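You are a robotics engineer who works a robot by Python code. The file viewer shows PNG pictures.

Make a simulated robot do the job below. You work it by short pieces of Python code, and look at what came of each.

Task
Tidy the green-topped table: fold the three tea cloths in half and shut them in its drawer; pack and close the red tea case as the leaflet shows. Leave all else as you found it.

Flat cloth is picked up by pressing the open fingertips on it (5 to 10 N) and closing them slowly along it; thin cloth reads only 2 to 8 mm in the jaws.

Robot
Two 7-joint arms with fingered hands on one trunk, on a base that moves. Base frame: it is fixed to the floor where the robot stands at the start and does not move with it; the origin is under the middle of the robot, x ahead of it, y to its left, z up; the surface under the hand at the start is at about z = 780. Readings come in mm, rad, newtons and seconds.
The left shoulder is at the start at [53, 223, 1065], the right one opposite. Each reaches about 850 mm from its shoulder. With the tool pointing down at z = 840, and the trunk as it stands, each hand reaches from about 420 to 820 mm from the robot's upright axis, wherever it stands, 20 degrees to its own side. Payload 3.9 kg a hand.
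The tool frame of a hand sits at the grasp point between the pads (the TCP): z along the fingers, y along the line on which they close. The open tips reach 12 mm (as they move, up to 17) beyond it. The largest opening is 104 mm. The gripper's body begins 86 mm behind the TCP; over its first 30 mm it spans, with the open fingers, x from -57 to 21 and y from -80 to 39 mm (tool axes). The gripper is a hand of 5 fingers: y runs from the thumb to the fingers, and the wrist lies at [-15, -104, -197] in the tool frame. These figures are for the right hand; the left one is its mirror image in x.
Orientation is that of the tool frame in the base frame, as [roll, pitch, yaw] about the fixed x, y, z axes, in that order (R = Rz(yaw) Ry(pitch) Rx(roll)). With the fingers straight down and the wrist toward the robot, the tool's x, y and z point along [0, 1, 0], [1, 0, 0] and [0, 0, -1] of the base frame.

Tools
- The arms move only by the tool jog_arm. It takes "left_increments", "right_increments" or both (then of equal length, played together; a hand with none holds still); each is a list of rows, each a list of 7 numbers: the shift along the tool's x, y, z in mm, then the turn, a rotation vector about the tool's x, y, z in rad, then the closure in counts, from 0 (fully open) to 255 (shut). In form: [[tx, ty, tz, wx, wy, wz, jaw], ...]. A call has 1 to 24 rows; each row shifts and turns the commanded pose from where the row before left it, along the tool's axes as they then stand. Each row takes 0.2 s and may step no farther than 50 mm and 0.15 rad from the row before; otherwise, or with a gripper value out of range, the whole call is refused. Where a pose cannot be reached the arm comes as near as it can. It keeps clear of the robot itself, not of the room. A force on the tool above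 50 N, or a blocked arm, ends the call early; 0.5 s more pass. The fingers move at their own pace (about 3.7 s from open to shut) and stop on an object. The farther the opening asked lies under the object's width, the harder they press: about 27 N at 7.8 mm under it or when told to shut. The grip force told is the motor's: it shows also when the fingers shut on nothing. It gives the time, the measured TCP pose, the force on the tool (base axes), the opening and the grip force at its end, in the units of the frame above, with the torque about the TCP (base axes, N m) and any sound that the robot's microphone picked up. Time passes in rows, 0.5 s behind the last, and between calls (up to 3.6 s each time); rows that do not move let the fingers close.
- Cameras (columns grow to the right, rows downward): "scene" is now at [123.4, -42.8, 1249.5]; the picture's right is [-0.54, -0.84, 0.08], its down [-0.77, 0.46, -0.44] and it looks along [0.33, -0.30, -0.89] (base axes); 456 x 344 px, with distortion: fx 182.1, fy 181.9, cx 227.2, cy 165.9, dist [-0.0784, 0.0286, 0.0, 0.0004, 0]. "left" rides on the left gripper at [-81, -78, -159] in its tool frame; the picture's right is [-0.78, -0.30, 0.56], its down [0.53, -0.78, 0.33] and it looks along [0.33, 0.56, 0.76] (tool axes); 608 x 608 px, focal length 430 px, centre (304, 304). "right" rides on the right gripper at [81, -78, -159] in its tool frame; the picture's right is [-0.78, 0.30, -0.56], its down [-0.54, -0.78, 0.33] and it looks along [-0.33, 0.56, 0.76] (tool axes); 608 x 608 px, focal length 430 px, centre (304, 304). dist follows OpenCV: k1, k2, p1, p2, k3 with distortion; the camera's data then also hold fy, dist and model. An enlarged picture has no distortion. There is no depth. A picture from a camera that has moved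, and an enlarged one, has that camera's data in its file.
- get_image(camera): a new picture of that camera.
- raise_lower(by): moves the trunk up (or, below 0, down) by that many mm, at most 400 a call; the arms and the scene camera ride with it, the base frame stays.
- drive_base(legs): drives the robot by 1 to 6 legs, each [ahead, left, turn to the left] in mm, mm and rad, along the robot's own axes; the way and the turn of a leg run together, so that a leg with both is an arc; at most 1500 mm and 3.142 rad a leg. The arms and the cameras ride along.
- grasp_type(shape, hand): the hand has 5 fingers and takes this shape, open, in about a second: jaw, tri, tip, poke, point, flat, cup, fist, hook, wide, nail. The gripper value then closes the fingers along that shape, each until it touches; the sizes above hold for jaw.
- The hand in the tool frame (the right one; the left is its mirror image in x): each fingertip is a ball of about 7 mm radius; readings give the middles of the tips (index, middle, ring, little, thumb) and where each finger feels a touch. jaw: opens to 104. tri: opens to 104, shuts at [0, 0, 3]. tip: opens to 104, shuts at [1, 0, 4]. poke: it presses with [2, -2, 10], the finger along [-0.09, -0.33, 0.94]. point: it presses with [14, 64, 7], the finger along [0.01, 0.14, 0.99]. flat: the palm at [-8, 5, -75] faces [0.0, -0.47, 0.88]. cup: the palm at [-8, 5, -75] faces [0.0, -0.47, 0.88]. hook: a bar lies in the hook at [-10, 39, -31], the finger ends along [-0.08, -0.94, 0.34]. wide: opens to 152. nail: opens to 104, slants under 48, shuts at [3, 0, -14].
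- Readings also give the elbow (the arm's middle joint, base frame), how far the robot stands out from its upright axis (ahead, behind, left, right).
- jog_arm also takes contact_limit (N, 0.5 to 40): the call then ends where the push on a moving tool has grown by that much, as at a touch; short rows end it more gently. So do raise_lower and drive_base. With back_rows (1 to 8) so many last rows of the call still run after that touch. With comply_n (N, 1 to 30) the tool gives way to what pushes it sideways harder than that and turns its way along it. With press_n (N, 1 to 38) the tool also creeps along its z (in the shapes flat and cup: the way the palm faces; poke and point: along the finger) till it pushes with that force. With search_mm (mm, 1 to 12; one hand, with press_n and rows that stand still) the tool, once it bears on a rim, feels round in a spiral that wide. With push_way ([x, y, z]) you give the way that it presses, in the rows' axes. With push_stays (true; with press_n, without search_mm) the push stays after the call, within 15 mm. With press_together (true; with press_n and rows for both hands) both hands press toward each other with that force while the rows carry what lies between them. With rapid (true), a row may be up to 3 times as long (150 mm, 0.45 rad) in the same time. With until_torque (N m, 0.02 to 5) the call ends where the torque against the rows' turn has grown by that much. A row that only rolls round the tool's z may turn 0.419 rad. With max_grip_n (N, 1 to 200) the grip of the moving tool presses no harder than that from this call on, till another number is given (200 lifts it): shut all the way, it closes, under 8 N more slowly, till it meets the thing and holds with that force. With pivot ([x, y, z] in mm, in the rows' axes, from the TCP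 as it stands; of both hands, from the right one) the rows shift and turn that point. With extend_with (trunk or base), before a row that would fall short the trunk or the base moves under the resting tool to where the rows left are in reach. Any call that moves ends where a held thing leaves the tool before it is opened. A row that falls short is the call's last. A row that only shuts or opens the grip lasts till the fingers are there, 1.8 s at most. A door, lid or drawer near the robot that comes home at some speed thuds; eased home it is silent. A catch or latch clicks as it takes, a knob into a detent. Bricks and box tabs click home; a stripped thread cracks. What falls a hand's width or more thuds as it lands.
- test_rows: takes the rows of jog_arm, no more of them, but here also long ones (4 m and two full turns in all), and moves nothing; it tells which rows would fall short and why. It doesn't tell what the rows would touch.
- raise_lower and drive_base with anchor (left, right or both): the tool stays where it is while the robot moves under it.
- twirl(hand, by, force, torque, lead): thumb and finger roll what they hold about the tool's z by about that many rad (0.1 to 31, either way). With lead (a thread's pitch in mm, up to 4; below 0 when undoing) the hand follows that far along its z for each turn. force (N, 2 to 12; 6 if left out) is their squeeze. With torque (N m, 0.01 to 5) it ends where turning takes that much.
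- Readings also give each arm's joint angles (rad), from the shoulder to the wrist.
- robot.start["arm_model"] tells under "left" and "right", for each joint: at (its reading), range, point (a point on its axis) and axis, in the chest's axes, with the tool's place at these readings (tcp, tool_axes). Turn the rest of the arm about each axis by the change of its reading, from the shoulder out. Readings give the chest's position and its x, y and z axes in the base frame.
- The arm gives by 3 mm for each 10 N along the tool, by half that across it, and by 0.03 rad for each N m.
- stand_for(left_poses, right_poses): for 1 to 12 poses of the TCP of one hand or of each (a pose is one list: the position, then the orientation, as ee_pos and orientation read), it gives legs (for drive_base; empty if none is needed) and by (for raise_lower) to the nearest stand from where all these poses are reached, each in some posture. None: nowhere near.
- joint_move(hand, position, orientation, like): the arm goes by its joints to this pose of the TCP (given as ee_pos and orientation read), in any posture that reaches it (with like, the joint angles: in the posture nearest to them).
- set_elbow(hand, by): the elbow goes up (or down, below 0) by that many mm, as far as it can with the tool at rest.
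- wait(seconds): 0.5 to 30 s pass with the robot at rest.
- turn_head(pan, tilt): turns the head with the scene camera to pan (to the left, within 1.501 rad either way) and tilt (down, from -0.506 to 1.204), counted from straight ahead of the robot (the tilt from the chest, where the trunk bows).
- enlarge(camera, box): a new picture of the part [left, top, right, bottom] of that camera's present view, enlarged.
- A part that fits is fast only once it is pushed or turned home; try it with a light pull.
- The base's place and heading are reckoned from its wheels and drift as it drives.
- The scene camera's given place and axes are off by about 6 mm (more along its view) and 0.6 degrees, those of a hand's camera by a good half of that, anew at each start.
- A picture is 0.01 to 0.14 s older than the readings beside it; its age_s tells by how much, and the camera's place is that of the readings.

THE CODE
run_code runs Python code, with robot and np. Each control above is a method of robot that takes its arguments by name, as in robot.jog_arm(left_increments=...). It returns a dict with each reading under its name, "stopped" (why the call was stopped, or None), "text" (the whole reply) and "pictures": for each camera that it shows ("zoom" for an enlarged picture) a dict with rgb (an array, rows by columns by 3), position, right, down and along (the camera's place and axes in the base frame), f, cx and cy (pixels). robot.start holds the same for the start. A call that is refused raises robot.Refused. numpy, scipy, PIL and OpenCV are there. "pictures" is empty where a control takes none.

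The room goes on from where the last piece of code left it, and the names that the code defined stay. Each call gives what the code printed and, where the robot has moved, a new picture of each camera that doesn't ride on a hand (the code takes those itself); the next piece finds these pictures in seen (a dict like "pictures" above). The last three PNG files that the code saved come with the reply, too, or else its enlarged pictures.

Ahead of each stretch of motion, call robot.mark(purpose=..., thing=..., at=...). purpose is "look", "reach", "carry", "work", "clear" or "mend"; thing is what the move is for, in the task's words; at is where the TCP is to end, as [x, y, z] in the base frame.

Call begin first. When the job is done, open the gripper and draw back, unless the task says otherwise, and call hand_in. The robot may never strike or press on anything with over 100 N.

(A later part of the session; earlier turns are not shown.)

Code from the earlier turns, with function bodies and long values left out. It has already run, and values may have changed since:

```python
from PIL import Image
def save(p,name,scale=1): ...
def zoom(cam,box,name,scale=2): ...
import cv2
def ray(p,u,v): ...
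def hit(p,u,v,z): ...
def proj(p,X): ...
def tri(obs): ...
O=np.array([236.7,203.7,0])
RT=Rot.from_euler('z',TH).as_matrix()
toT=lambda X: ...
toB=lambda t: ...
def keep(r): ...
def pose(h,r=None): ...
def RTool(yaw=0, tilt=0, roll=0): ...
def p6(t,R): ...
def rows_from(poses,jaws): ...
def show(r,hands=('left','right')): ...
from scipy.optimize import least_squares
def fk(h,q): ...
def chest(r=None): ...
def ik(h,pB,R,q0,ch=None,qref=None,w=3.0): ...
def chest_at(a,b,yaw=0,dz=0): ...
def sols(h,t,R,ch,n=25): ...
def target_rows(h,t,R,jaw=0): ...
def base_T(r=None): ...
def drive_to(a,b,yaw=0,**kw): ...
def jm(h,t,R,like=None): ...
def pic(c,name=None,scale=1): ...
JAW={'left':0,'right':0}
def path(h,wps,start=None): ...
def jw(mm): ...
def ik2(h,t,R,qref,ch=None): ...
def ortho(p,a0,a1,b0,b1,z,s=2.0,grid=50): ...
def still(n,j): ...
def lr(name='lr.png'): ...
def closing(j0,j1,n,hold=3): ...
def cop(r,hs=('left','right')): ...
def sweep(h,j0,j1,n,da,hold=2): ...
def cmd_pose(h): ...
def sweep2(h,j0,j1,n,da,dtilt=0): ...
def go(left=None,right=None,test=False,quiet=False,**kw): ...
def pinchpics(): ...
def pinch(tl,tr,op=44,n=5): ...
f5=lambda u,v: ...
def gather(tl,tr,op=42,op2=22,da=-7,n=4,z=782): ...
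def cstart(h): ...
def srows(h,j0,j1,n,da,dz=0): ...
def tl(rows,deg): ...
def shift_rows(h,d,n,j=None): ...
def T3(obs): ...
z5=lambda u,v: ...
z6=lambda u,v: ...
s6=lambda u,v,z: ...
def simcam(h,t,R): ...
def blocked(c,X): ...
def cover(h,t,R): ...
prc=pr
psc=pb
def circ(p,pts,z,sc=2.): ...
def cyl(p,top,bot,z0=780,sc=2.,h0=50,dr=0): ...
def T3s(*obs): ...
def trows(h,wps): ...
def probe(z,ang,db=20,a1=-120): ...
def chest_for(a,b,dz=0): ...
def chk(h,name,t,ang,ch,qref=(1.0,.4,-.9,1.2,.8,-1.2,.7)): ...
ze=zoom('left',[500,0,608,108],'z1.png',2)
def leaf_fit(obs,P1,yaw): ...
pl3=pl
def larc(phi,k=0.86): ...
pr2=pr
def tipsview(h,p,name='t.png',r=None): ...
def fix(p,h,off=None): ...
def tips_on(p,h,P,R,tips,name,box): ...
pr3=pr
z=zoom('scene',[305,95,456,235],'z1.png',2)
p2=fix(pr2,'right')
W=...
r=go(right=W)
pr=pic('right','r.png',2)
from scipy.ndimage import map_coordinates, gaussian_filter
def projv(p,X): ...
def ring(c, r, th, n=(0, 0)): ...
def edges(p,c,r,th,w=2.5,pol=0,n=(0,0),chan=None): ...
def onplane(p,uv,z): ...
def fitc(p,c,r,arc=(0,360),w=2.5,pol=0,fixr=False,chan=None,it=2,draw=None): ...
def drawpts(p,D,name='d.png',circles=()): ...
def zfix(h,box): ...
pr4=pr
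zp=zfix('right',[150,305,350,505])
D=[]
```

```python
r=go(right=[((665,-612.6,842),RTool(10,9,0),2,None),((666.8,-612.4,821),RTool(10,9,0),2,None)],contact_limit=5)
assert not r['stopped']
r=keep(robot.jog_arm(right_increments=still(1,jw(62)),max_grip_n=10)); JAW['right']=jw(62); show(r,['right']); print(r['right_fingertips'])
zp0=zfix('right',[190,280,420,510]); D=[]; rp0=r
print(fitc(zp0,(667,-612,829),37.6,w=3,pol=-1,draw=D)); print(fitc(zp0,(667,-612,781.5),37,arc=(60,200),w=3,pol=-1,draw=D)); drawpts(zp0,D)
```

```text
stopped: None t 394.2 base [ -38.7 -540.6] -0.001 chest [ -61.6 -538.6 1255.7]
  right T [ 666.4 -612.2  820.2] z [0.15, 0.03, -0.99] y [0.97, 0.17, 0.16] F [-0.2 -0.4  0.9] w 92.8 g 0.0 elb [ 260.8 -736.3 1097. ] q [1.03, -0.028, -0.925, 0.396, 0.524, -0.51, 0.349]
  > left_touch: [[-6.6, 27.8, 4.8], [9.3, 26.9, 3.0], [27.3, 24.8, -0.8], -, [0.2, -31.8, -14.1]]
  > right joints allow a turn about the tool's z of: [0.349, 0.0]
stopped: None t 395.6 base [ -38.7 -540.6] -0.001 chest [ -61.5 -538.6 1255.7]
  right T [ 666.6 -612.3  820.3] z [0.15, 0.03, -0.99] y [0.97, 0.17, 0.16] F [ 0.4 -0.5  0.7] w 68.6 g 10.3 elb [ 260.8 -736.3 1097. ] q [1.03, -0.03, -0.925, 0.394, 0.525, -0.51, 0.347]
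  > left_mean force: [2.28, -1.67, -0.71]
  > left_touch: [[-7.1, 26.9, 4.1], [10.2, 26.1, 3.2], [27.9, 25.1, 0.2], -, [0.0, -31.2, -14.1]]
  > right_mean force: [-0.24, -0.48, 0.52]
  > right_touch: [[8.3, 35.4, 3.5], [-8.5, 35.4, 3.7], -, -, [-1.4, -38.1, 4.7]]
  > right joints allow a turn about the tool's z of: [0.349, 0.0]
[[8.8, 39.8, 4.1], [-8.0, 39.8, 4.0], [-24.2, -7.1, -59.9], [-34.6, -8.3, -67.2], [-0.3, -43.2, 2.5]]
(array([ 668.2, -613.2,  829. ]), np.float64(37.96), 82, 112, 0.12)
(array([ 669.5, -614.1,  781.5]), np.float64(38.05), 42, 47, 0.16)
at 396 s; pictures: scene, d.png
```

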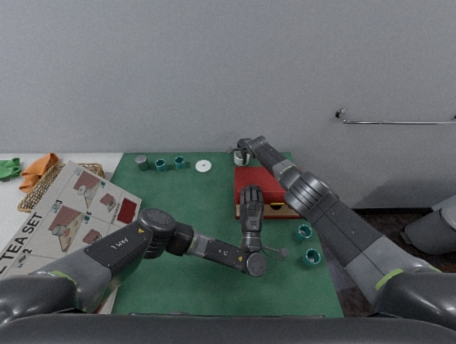

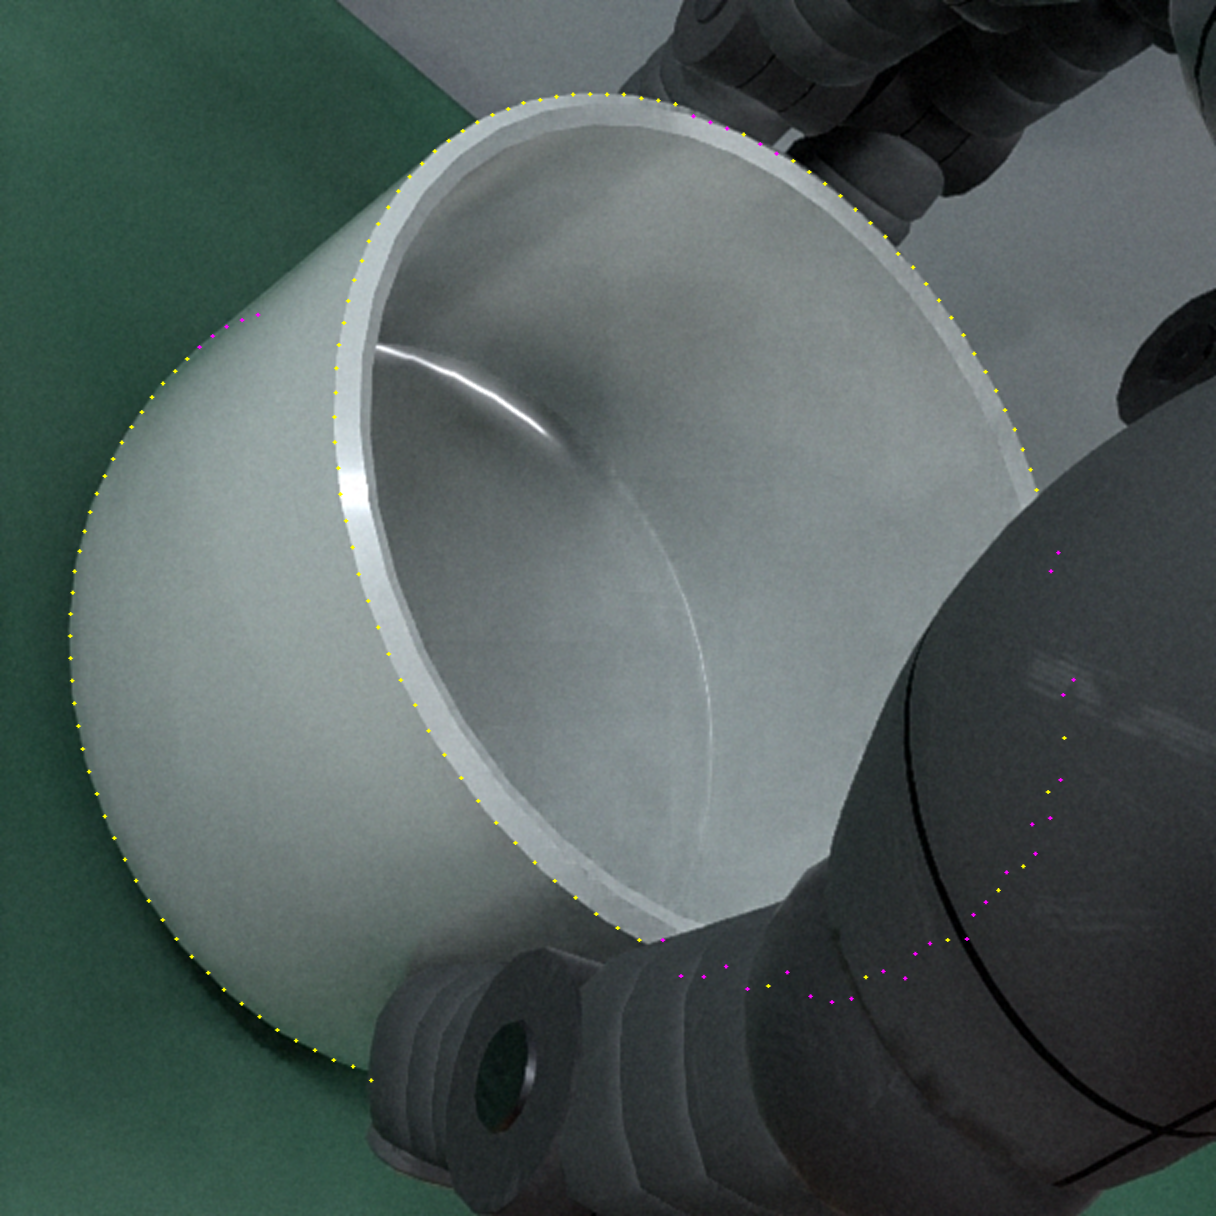

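```python
robot.mark(purpose='carry',thing='white pot',at=toB([260,-850,915]).tolist())
W=[((660,-615,875),RTool(10,9,0),3,None),((565,-695,965),RTool(12,9,0),4,None),((420,-795,995),RTool(16,9,0),5,None),((295,-845,965),RTool(19,9,0),4,None),((260,-850,920),RTool(20,9,0),3,None)]
r=go(right=W)
assert not r['stopped']
robot.mark(purpose='work',thing='lid of the red tea case, open again',at=toB(larc(1)[0]).tolist())
r=go(left=[larc(p)+(1,None) for p in np.arange(75,39,-5)])
ps=pic('scene','s.png',2); pl=pic('left','l.png',1)
```

```text
stopped: None t 400.6 base [ -38.7 -540.6] -0.001 chest [ -63.8 -540.9 1256. ]
  right T [ 259.3 -849.5  919.1] z [0.15, 0.06, -0.99] y [0.93, 0.34, 0.16] F [-0.4 -0.5 -0.4] w 68.6 g 9.5 elb [  -25.3 -1088.   1279. ] q [0.353, 1.689, -1.148, 2.389, -0.038, -0.459, 1.4]
  > left_touch: [[-6.8, 27.0, 4.2], [10.4, 26.0, 2.7], [27.2, 24.6, -0.3], -, [0.5, -31.0, -12.5]]
  > right_touch: [[7.9, 34.5, 3.3], [-7.9, 34.7, 2.5], -, -, [-0.9, -37.7, 2.9]]
  > right joints allow a turn about the tool's z of: [0.524, -4.887]
stopped: None t 402.5 base [ -38.7 -540.6] -0.001 chest [ -64.2 -540.4 1255.3]
  left T [ 484.3 -635.6  974.2] z [0.56, -0.0, -0.83] y [0.83, -0.05, 0.56] F [-1.1  0.3  1.5] w 47.1 g 8.5 elb [ 247.2 -312.3 1071. ] q [0.967, 0.07, -1.463, 1.611, -0.26, -1.487, 1.44]
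  > left_touch: [[-5.7, 27.5, 2.9], [10.2, 25.8, 3.5], [26.7, 24.9, 0.4], -, [0.1, -30.3, -16.7]]
  > right_touch: [[7.8, 35.0, 3.8], [-7.9, 33.9, 2.8], -, -, [-1.3, -37.5, 3.8]]
  > left joints allow a turn about the tool's z of: [1.571, -0.873]
at 403 s; pictures: scene, s.png, l.png
```

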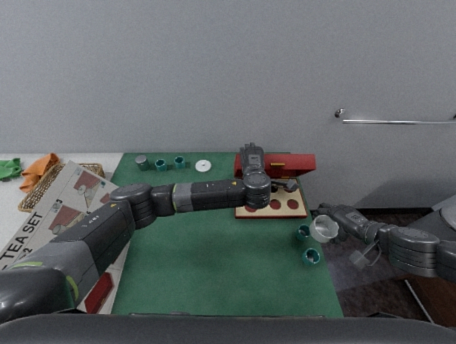

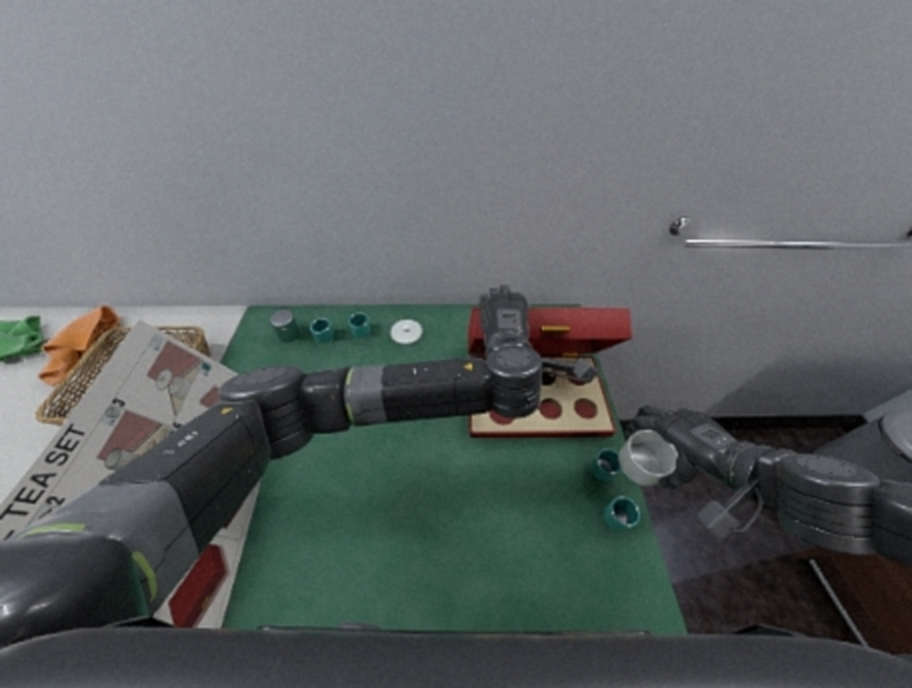

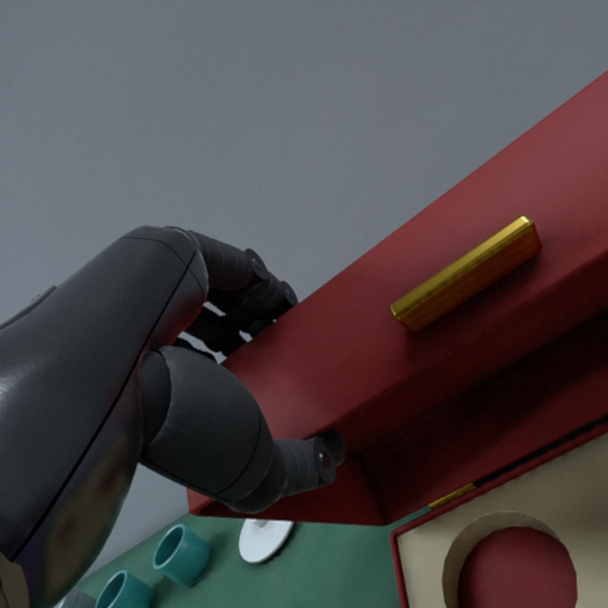

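```python
r=go(left=[larc(p)+(1,None) for p in [35,30,25,20,15,10,6,3,1]])
robot.mark(purpose='clear',thing='lid of the red tea case',at=toB([600,-630,1030]).tolist())
r=keep(robot.jog_arm(left_increments=still(1,jw(78)))); JAW['left']=jw(78); show(r,['left'])
pl=pic('left','l.png',1)
```

```text
stopped: None t 404.8 base [ -38.7 -540.6] -0.001 chest [ -62.9 -541.  1256.4]
  left T [ 603.2 -635.6  972.7] z [0.02, 0.0, -1.0] y [1.0, -0.06, 0.02] F [-1.6 -0.2 -4.3] w 45.2 g 7.8 elb [ 285.3 -393.3 1180. ] q [1.316, -0.18, -1.33, 0.712, 0.674, -1.124, 0.93]
  > left_touch: [[-5.7, 26.2, 3.2], [11.0, 25.2, 2.9], [27.8, 24.2, 1.2], -, [0.4, -29.0, -19.8]]
  > right_touch: [[8.0, 35.0, 2.8], [-7.9, 33.6, 3.0], -, -, [-1.1, -38.3, 3.8]]
  > left joints allow a turn about the tool's z of: [0.873, -0.349]
stopped: None t 406.4 base [ -38.7 -540.6] -0.001 chest [ -63.3 -540.7 1256.4]
  left T [ 603.6 -635.5  973.4] z [0.01, -0.0, -1.0] y [1.0, -0.06, 0.01] F [-0.5  0.4  0.4] w 78.5 g 0.0 elb [ 285.5 -394.3 1181. ] q [1.316, -0.183, -1.326, 0.705, 0.674, -1.122, 0.929]
  > left_mean force: [-0.56, 0.26, -0.84]
  > right_mean force: [-0.31, -0.46, -0.7]
  > right_touch: [[6.7, 35.1, 2.9], [-8.7, 34.3, 2.6], -, -, [-0.5, -39.1, 3.8]]
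  > left joints allow a turn about the tool's z of: [0.873, -0.349]
at 406 s; pictures: scene, l.png
```

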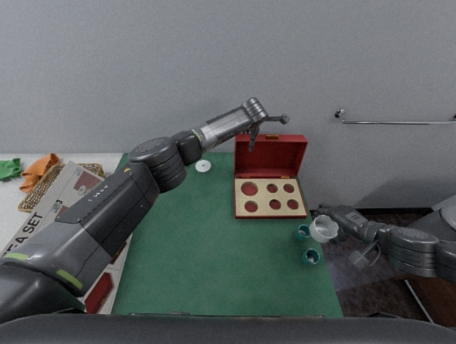

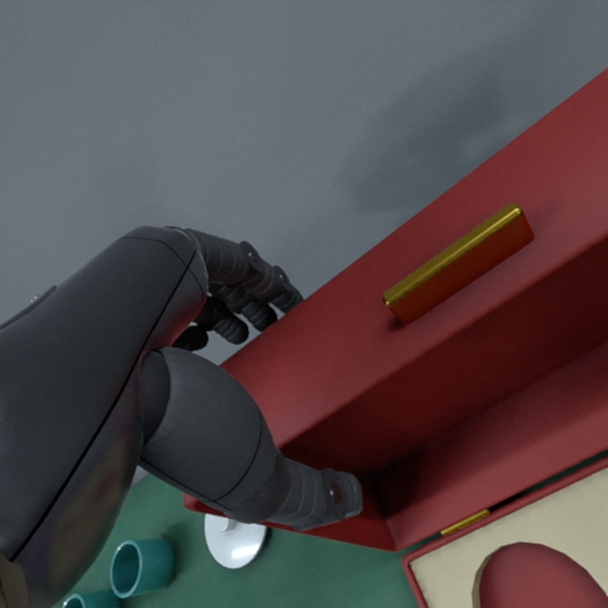

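```python
robot.mark(purpose='carry',thing='white pot, into the big hole',at=toB([485,-640,825]).tolist())
WL=[((602,-628,1015),RTool(-4,1,0),2,None),((598,-545,1020),RTool(-6,2,0),3,None),((605,-445,950),RTool(-8,3,0),4,None),((620,-423,868),RTool(-8,3,0),4,None),(None,None,3,None)]
WR=[((262,-848,921),RTool(20,9,0),3,None),((370,-745,925),RTool(15,9,0),6,None),((480,-643,882),RTool(10,9,0),7,None)]
go(left=WL,right=WR,test=True)
r=go(left=WL,right=WR)
pr=pic('right','r.png',2); pl=pic('left','l.png',2)
```

```text
every row is in reach
left_increments 16 35.1 0.013
right_increments 16 32.3 0.015
stopped: None t 410.7 base [ -38.7 -540.6] -0.001 chest [ -61.8 -537.8 1255.4]
  left T [ 619.7 -422.2  868.5] z [0.05, 0.0, -1.0] y [0.99, -0.13, 0.05] F [-0.3  0.4  0.3] w 78.5 g 0.1 elb [ 266.5 -222.6 1132. ] q [1.162, 0.349, -1.442, 1.018, 0.757, -0.801, 0.787]
  right T [ 480.7 -643.5  881.5] z [0.16, 0.02, -0.99] y [0.97, 0.17, 0.16] F [-0.2 -0.4 -0.5] w 68.9 g 10.6 elb [ 170.  -925.4 1050. ] q [0.731, 0.578, -1.087, 1.777, 0.264, -1.121, 0.942]
  > right_touch: [[6.7, 34.9, 2.8], [-7.6, 34.3, 2.7], -, -, [-0.9, -38.0, 4.2]]
  > left joints allow a turn about the tool's z of: [0.349, -1.047]
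  > right joints allow a turn about the tool's z of: [1.745, -3.491]
at 411 s; pictures: scene, r.png, l.png
```

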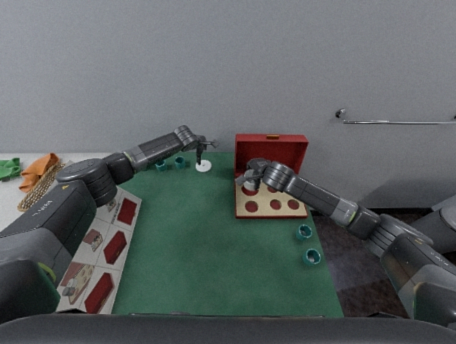

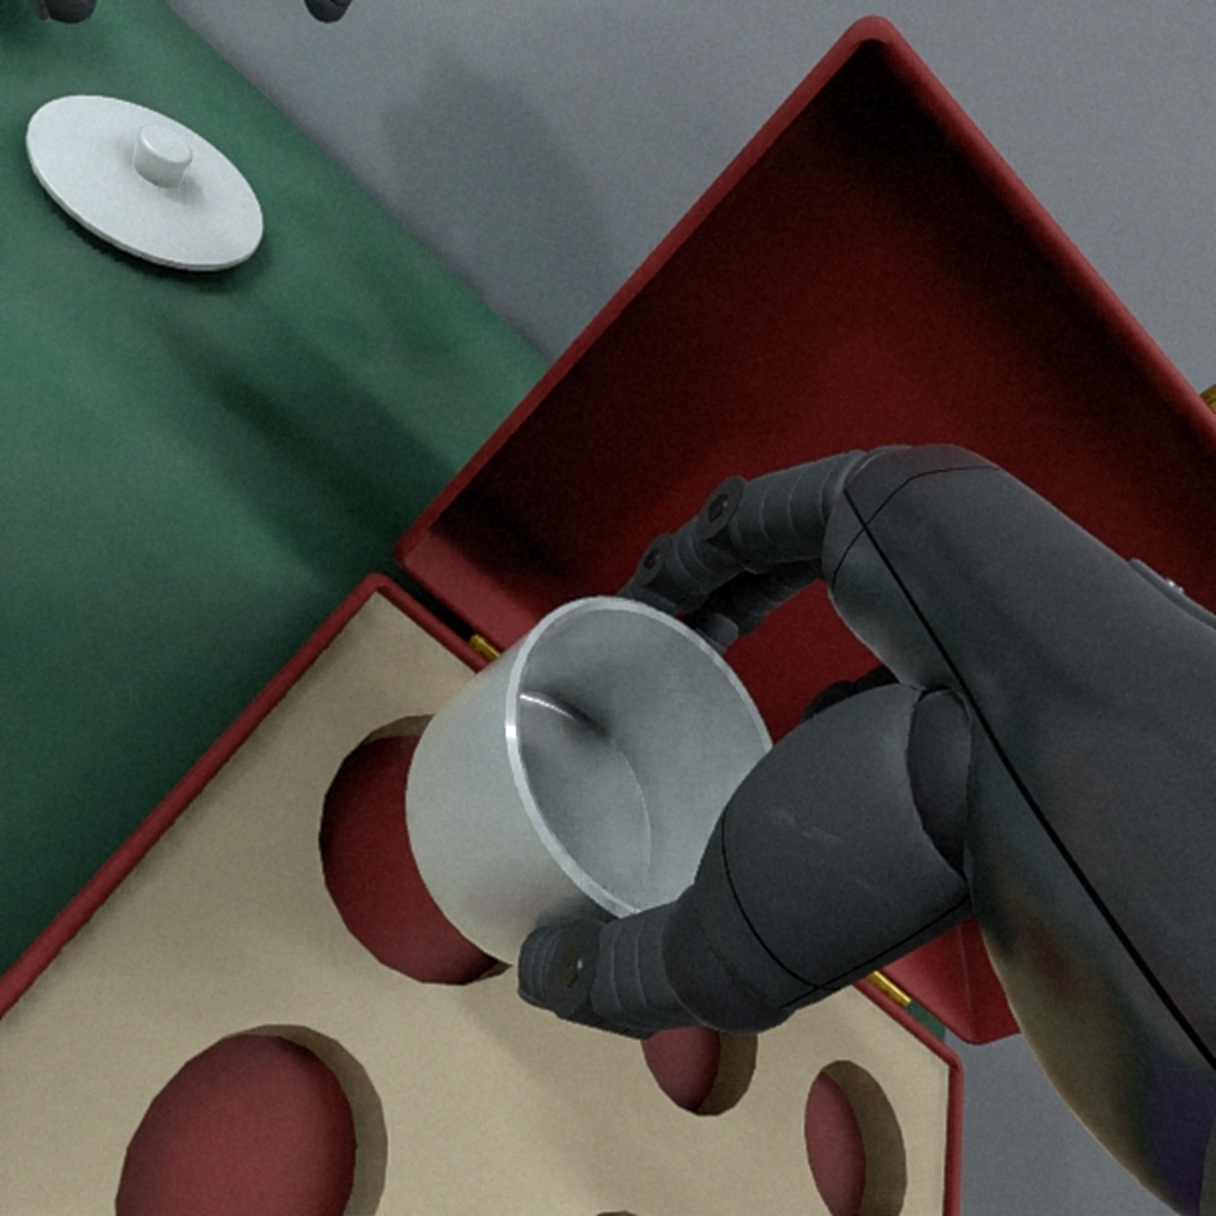

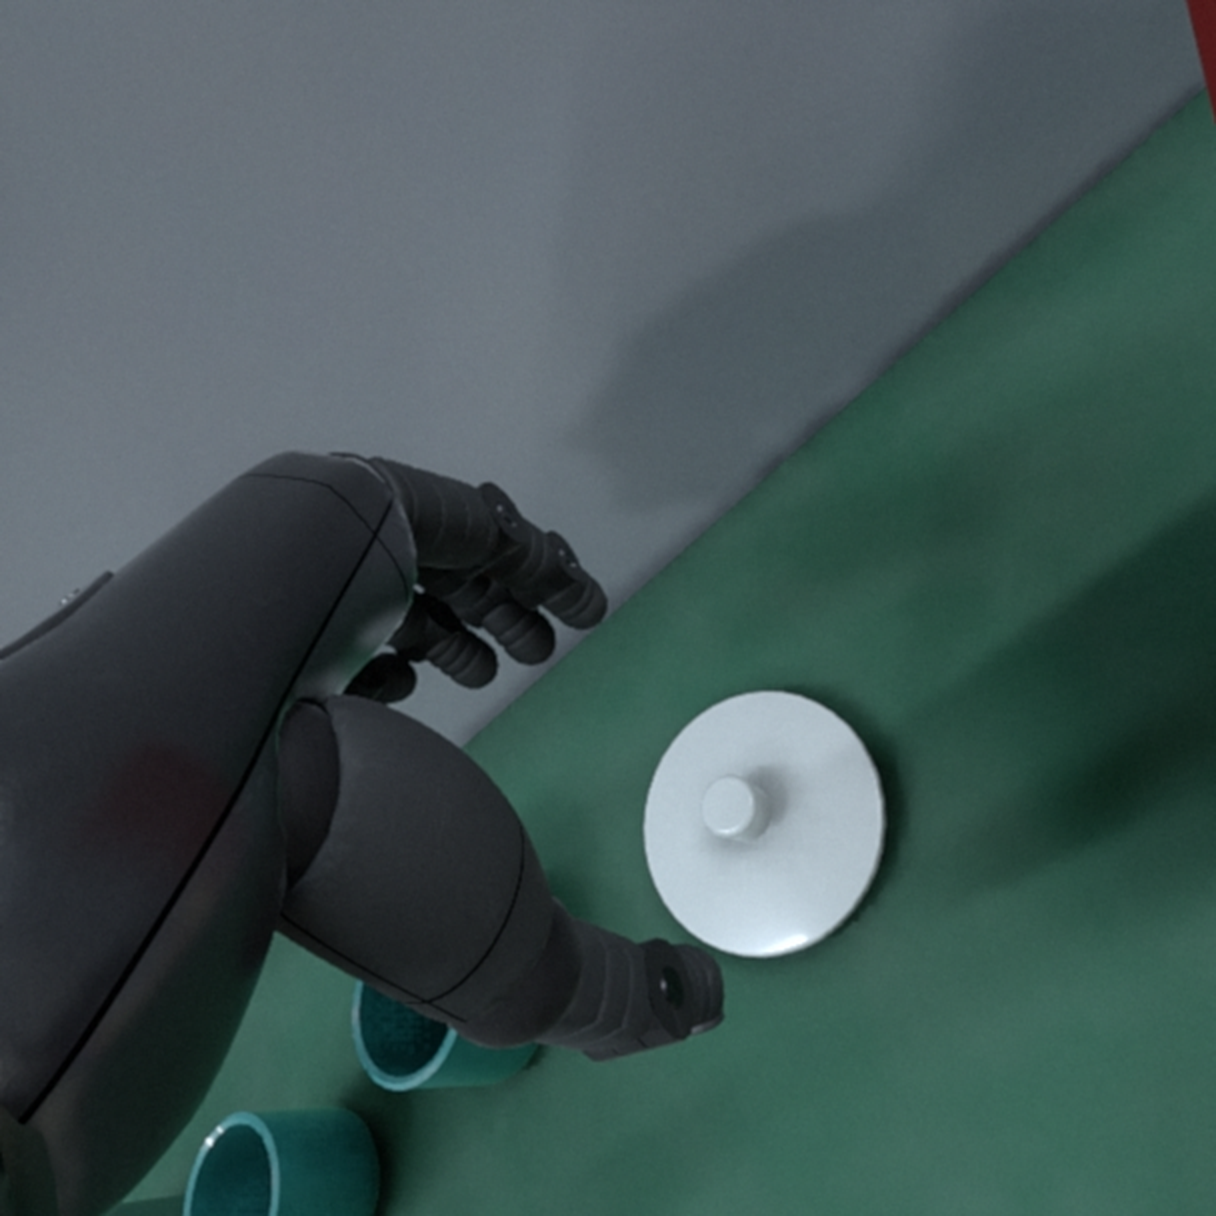

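```python
pr5=pr; pl4=pl; r5=r
zp=zfix('right',[145,280,405,540]); zh=zfix('right',[40,440,480,608])
pcf=fix(prc,'right'); p5=fix(pr5,'right')
for zz in (797,800,803,806):
    print(zz,'far',fitc(pcf,(486,-641,zz),39,w=4,pol=1)[:3],'near',fitc(zp,(486,-640,zz),39,arc=(20,230),w=4,pol=1)[:3])
    print(zz,'  caddy far',fitc(pcf,(399,-642,zz),28,w=4,pol=1)[:3],'near',fitc(p5,(399,-641,zz),28,w=4,pol=1)[:3])
print('BL corner',T3s((p5,378,590),(fix(pl3,'left'),876,1081)),T3s((p5,378,590),(pcf,280,432)))
D=[]; print(fitc(zp,(486,-640,801),39,arc=(20,230),w=4,pol=1,draw=D)); 
print(fitc(zp,(481.5,-644,829+61.2),37.9,w=3,pol=-1,draw=D)); print(fitc(zp,(482,-644,781.5+61.2),38,arc=(60,200),w=3,pol=-1,draw=D)); drawpts(zp,D)
```

```text
797 far (array([ 486.6, -639.9,  797. ]), np.float64(38.58), 99) near (array([ 487.2, -641.5,  797. ]), np.float64(39.25), 62)
797   caddy far (array([ 398.8, -640.6,  797. ]), np.float64(28.15), 106) near (array([ 398.4, -642. ,  797. ]), np.float64(28.64), 69)
800 far (array([ 484.8, -639.9,  800. ]), np.float64(38.29), 96) near (array([ 485.5, -640.6,  800. ]), np.float64(38.73), 62)
800   caddy far (array([ 397.8, -640.6,  800. ]), np.float64(27.93), 106) near (array([ 397.9, -641.1,  800. ]), np.float64(28.25), 69)
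803 far (array([ 483.1, -639.9,  803. ]), np.float64(38.0), 99) near (array([ 483.9, -639.7,  803. ]), np.float64(38.2), 62)
803   caddy far (array([ 396.7, -640.6,  803. ]), np.float64(27.71), 106) near (array([ 397.4, -640.2,  803. ]), np.float64(27.88), 69)
806 far (array([ 481.4, -639.9,  806. ]), np.float64(37.73), 101) near (array([ 482.2, -638.8,  806. ]), np.float64(37.68), 62)
806   caddy far (array([ 395.7, -640.6,  806. ]), np.float64(27.49), 106) near (array([ 396.9, -639.4,  806. ]), np.float64(27.49), 69)
BL corner ([534.4, -577.7, 805.2], [0.6, 0.6]) ([535.6, -578.5, 802.0], [0.8, 0.8])
(array([ 485. , -640.3,  801. ]), np.float64(38.55), 62, 64, 0.13)
(array([ 481.7, -645.2,  890.2]), np.float64(38.64), 75, 106, 0.16)
(array([ 482.4, -645.2,  842.7]), np.float64(36.87), 41, 47, 0.09)
at 411 s; pictures: d.png
```

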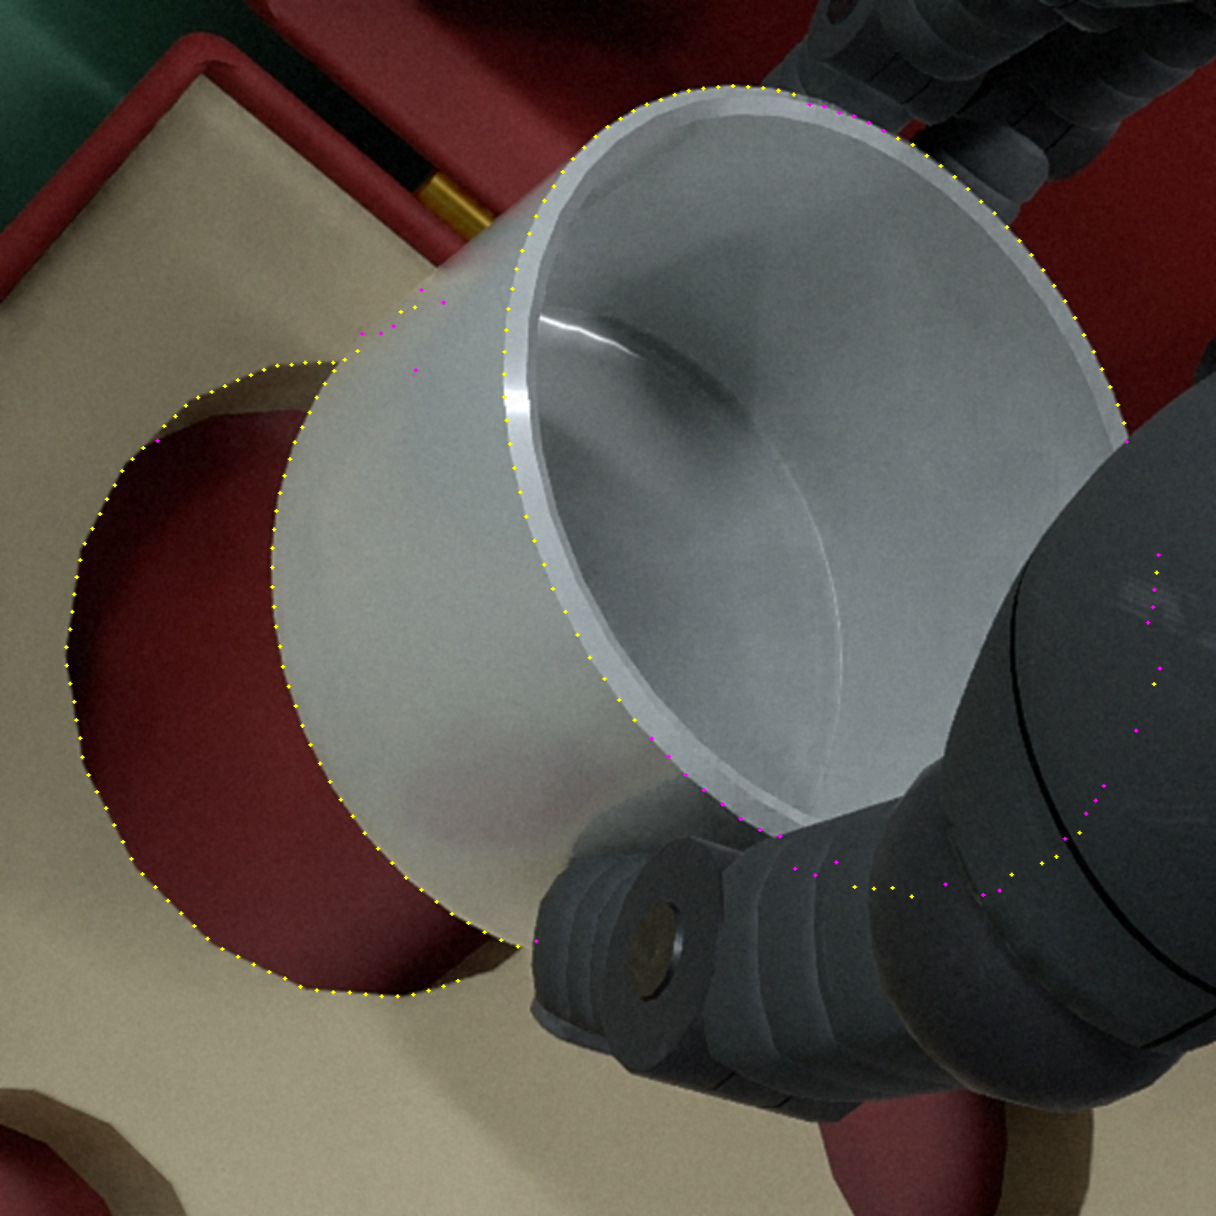

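```python
for zz in (827,829,831,833):
    print(zz,[ (tuple(x[0][:2]),x[1]) for x in [fitc(fix(pr3,'right'),(667,-612,zz),37.4,w=3,pol=-1),fitc(fix(pr4,'right'),(667,-612,zz),37.4,w=3,pol=-1),fitc(zp0,(667,-612,zz),37.4,w=3,pol=-1),fitc(fix(ze,'left'),(665,-613,zz),37.4,w=4,pol=-1)]])
def cyl3(p,top,bot,r,h,rb,c0):
    # pose of a cylinder from rim and bottom edge points (pixels): top centre c, slopes n
    def res(x):
        ax=np.array([x[3],x[4],1.]); ax/=np.linalg.norm(ax); out=[]
        for uv,cc,rr in ((top,x[:3],r),(bot,x[:3]-h*ax,rb)):
            d=(((uv[:,0]-p['cx'])/p['f'])[:,None]*np.array(p['right'])+((uv[:,1]-p['cy'])/p['f'])[:,None]*np.array(p['down'])+np.array(p['along']))@RT
            o=toT(p['position']); P=o+d*(((cc-o)@ax)/(d@ax))[:,None]; out.append(np.linalg.norm(P-cc,axis=1)-rr)
        return np.concatenate(out)
    s=least_squares(res,np.r_[c0,0,0],loss='cauchy',f_scale=0.2); x=s.x; ax=np.array([x[3],x[4],1.]); ax/=np.linalg.norm(ax)
    return x[:3].round(2),(x[:3]-h*ax).round(2),np.degrees(x[3:]).round(2),round(float(np.median(np.abs(s.fun))),3)
def good(D,i): return D[i][0][D[i][1]]
D0=[]; fitc(zp0,(667,-612,829),37.6,w=3,pol=-1,draw=D0); fitc(zp0,(667,-612,781.5),37,arc=(60,200),w=3,pol=-1,draw=D0)
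for rr,hh,rb in ((37.4,49,37.0),(37.2,49,36.8),(37.2,48,37)):
    print('at grasp',cyl3(zp0,good(D0,0),good(D0,1),rr,hh,rb,(667,-612,831)))
    print('now     ',cyl3(zp,good(D,1),good(D,2),rr,hh,rb,(481,-644,892)))
```

```text
827 [((np.float64(668.8), np.float64(-611.68)), np.float64(38.03)), ((np.float64(669.15), np.float64(-613.66)), np.float64(38.21)), ((np.float64(669.84), np.float64(-612.97)), np.float64(37.54)), ((np.float64(665.28), np.float64(-613.37)), np.float64(37.82))]
829 [((np.float64(667.22), np.float64(-612.23)), np.float64(37.57)), ((np.float64(667.72), np.float64(-612.9)), np.float64(37.76)), ((np.float64(668.15), np.float64(-613.22)), np.float64(37.96)), ((np.float64(664.4), np.float64(-612.4)), np.float64(37.65))]
831 [((np.float64(665.65), np.float64(-612.78)), np.float64(37.13)), ((np.float64(666.33), np.float64(-612.17)), np.float64(37.34)), ((np.float64(666.37), np.float64(-612.2)), np.float64(37.39)), ((np.float64(663.52), np.float64(-611.41)), np.float64(37.48))]
833 [((np.float64(664.11), np.float64(-613.31)), np.float64(36.7)), ((np.float64(664.92), np.float64(-611.41)), np.float64(36.92)), ((np.float64(664.58), np.float64(-611.16)), np.float64(36.78)), ((np.float64(662.64), np.float64(-610.43)), np.float64(37.32))]
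at grasp (array([ 669.1, -613.2,  828. ]), array([ 670. , -614.1,  779. ]), array([-1. ,  1.1]), 0.177)
now      (array([ 483. , -644.4,  889.4]), array([ 484.1, -646.1,  840.4]), array([-1.4,  2. ]), 0.14)
at grasp (array([ 668.7, -612.9,  828.5]), array([ 669.6, -613.8,  779.6]), array([-1.1,  1.1]), 0.187)
now      (array([ 482.5, -644.1,  889.9]), array([ 483.8, -645.9,  841. ]), array([-1.4,  2.1]), 0.152)
at grasp (array([ 668.3, -612.8,  828.9]), array([ 669.1, -613.6,  781. ]), array([-0.9,  1.1]), 0.144)
now      (array([ 482.1, -644. ,  890.3]), array([ 483.1, -645.7,  842.4]), array([-1.3,  2. ]), 0.129)
at 411 s; pictures: none, as the robot has not moved
```

```python
RP=RTool(10,8.7,0.8)
r=go(right=[((482.5,-639,860),RP,2,None),((482.7,-638.7,848.5),RP,2,None)])
zp=zfix('right',[170,280,430,540]); D=[]
t=toT(pose('right')[0])
print('hole',fitc(zp,(482.5,-639,805.5),37.7,arc=(60,215),w=1.2,pol=1,draw=D,fixr=True))
print('rim',fitc(zp,(t[0],t[1],t[2]+10.7),37.4,w=3,pol=-1,draw=D)); print('bot',fitc(zp,(t[0],t[1],t[2]-37),37,arc=(60,200),w=1.5,pol=-1,draw=D)); drawpts(zp,D)
print(cyl3(zp,good(D,1),good(D,2),37.2,49,36.8,(t[0],t[1],t[2]+10)))
```

```text
stopped: None t 411.8 base [ -38.7 -540.6] -0.001 chest [ -61.7 -537.8 1255.3]
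  right T [ 482.3 -638.8  848.4] z [0.14, 0.04, -0.99] y [0.97, 0.17, 0.15] F [-0.2 -0.6 -0.4] w 68.9 g 10.1 elb [ 166.6 -919.  1041. ] q [0.703, 0.555, -1.115, 1.693, 0.237, -1.033, 0.969]
  > right_touch: [[7.5, 35.2, 3.4], [-7.6, 34.3, 3.4], -, -, [-1.4, -37.7, 3.8]]
  > right joints allow a turn about the tool's z of: [2.967, -3.316]
hole (array([ 482.4, -638.8,  805.5]), 37.7, 48, 50, 0.16)
rim (array([ 481.9, -639. ,  859.1]), np.float64(37.26), 87, 109, 0.13)
bot (array([ 483.7, -640.2,  811.4]), np.float64(37.81), 41, 46, 0.14)
(array([ 483.8, -639.7,  857. ]), array([ 484.6, -640.4,  808. ]), array([-0.9,  0.8]), 0.184)
at 412 s; pictures: scene, d.png
```

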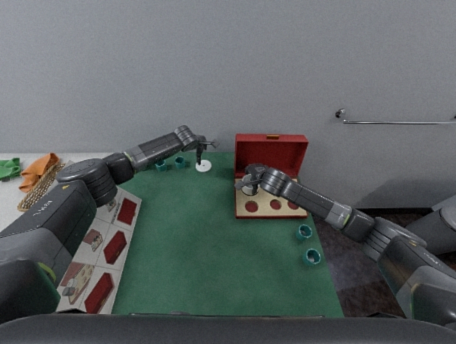

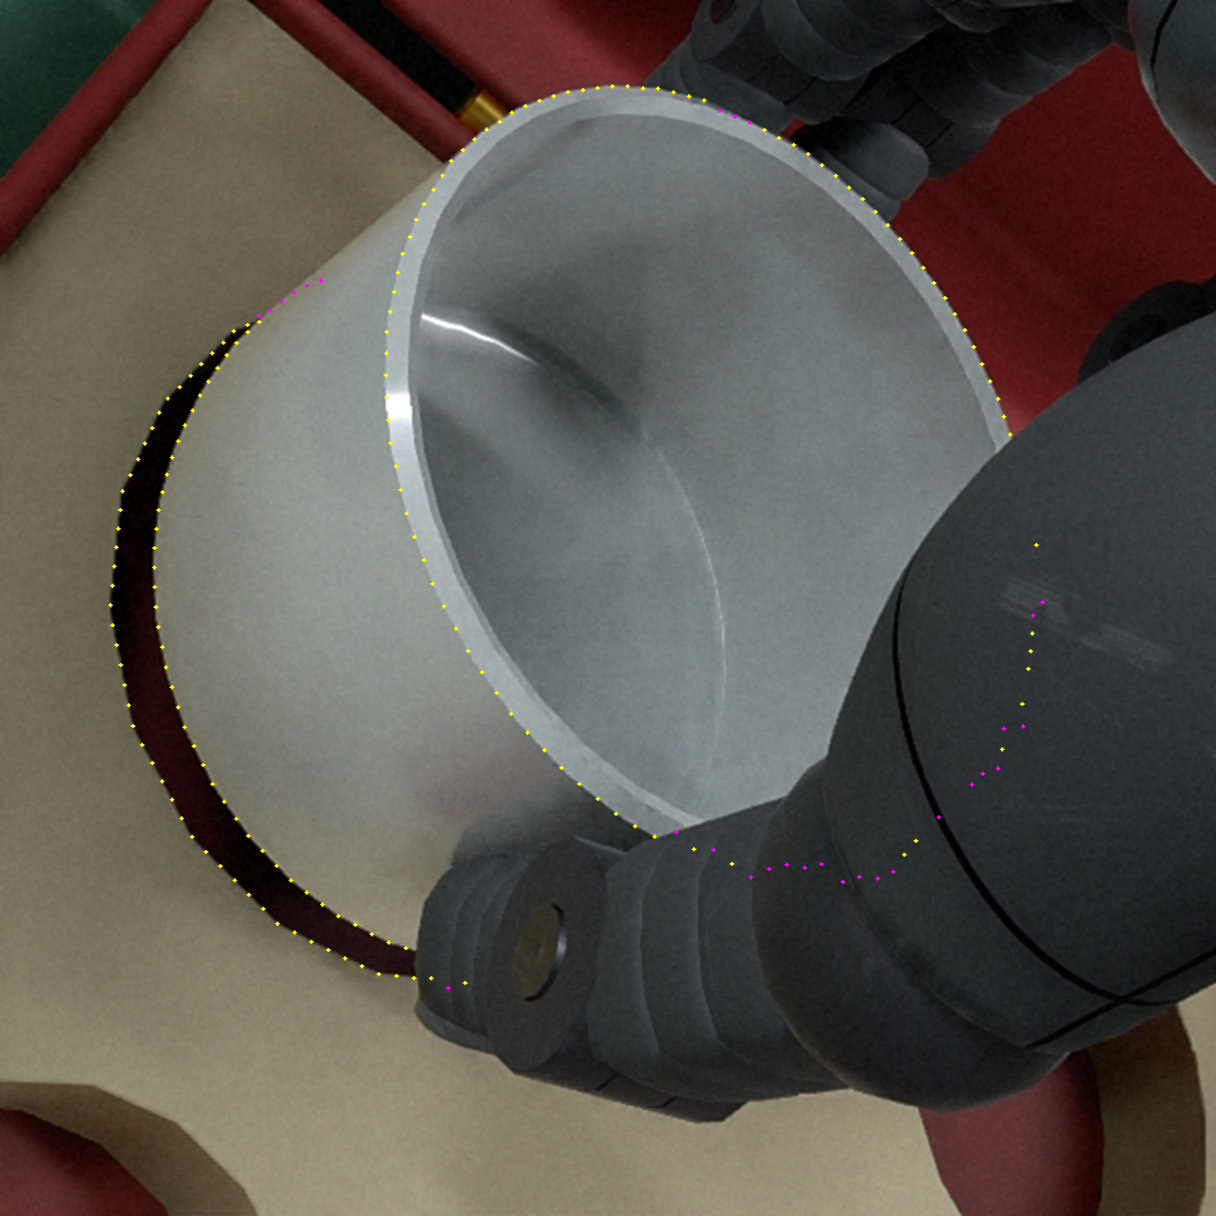

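```python
r=go(right=[((482.8,-638.7,821.5),RP,9,None)],contact_limit=5); print(r['right_ft_torque'])
zp=zfix('right',[170,280,430,540]); drawpts(zp,[])
```

```text
stopped: stopped in row 9 (right hand): the force on the tool changed by as much as was asked; the commanded pose now lies on the row's line, as far along as the tool got t 414.4 base [ -38.7 -540.6] -0.001 chest [ -62.  -537.9 1255.3]
  right T [ 482.6 -638.4  825.1] z [0.15, 0.04, -0.99] y [0.97, 0.17, 0.15] F [-0.1 -1.5  1.9] w 68.6 g 10.1 elb [ 162.3 -912.7 1033. ] q [0.672, 0.534, -1.119, 1.634, 0.199, -0.979, 0.974]
  > right_touch: [[7.6, 34.7, 3.2], [-8.1, 34.5, 2.6], -, -, [-0.9, -38.6, 3.5]]
  > right joints allow a turn about the tool's z of: [2.793, -0.873]
  > stopped in row 9 (right hand): the force on the tool changed by as much as was asked; the commanded pose now lies on the row's line, as far along as the tool got
[0.08, 0.04, 0.07]
at 414 s; pictures: scene, d.png
```

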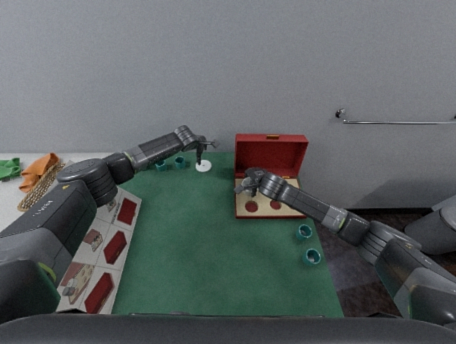

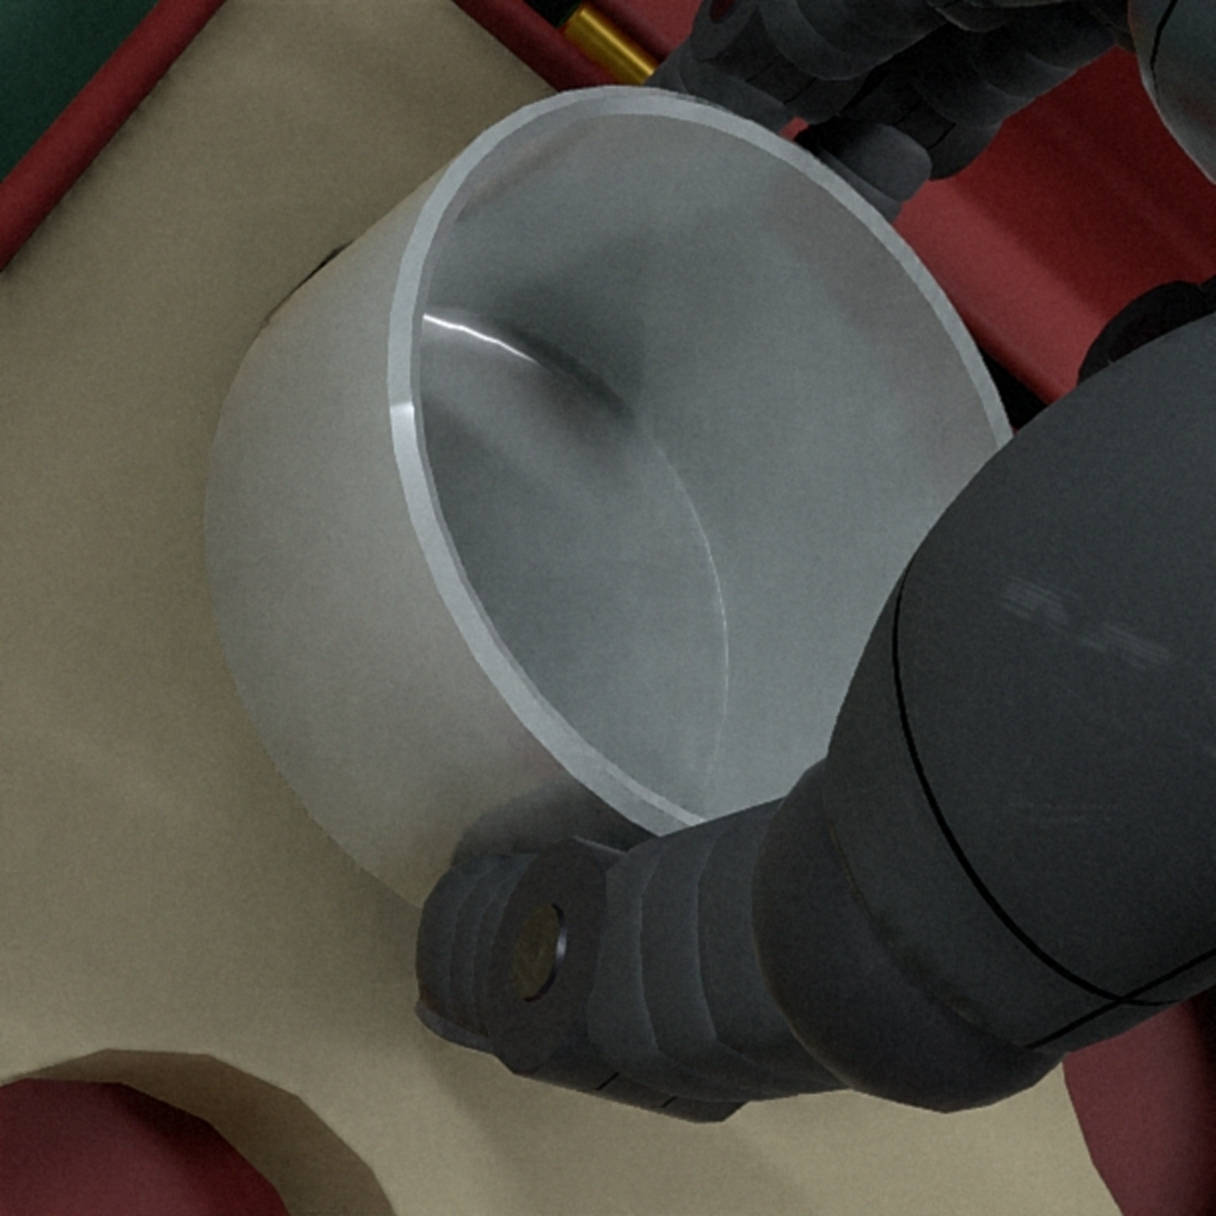

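```python
robot.mark(purpose='clear',thing='white pot',at=toB([478,-640,870]).tolist())
r=keep(robot.jog_arm(right_increments=still(1,jw(88)))); JAW['right']=jw(88)
robot.mark(purpose='reach',thing='cup waiting in front of the case',at=toB([284,-828,870]).tolist())
W=[((478,-640,868),RP,2,None),((440,-680,900),RTool(11,7,0),3,jw(68)),((330,-795,900),RTool(14,2,0),5,None),((284,-828,868),RTool(15,0,0),4,None)]
r=go(right=W)
pr=pic('right','r.png',1)
zl=zfix('left',[300,325,465,490]); D=[]
for zz in (786,789,792): print('disc',zz,fitc(zl,(626,-422,zz),38.5,w=4,pol=-1)[:3],fitc(p5,(627,-423,zz),38.5,w=4,pol=-1)[:3])
print('knob top',T3s((fix(pl4,'left'),730,805),(p5,166,144)))
drawpts(zl,D)
```

```text
stopped: None t 419.8 base [ -38.7 -540.6] -0.001 chest [ -63.1 -539.1 1254.5]
  right T [ 284.  -827.4  868. ] z [0.0, -0.0, -1.0] y [0.97, 0.26, -0.0] F [ 0.  -0.7  0.5] w 68.4 g 0.0 elb [    8.8 -1080.   1189. ] q [0.354, 1.396, -1.04, 2.272, 0.379, -0.752, 1.021]
  > right joints allow a turn about the tool's z of: [1.396, -0.349]
disc 786 (array([ 626.1, -421.8,  786. ]), np.float64(38.82), 119) (array([ 627. , -422.9,  786. ]), np.float64(38.53), 76)
disc 789 (array([ 624.8, -422.7,  789. ]), np.float64(38.33), 119) (array([ 623.6, -424.8,  789. ]), np.float64(38.0), 73)
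disc 792 (array([ 623.5, -423.6,  792. ]), np.float64(37.83), 119) (array([ 620.2, -426.8,  792. ]), np.float64(37.55), 88)
knob top ([626.1, -422.8, 802.8], [0.4, 0.4])
at 420 s; pictures: scene, r.png, d.png
```

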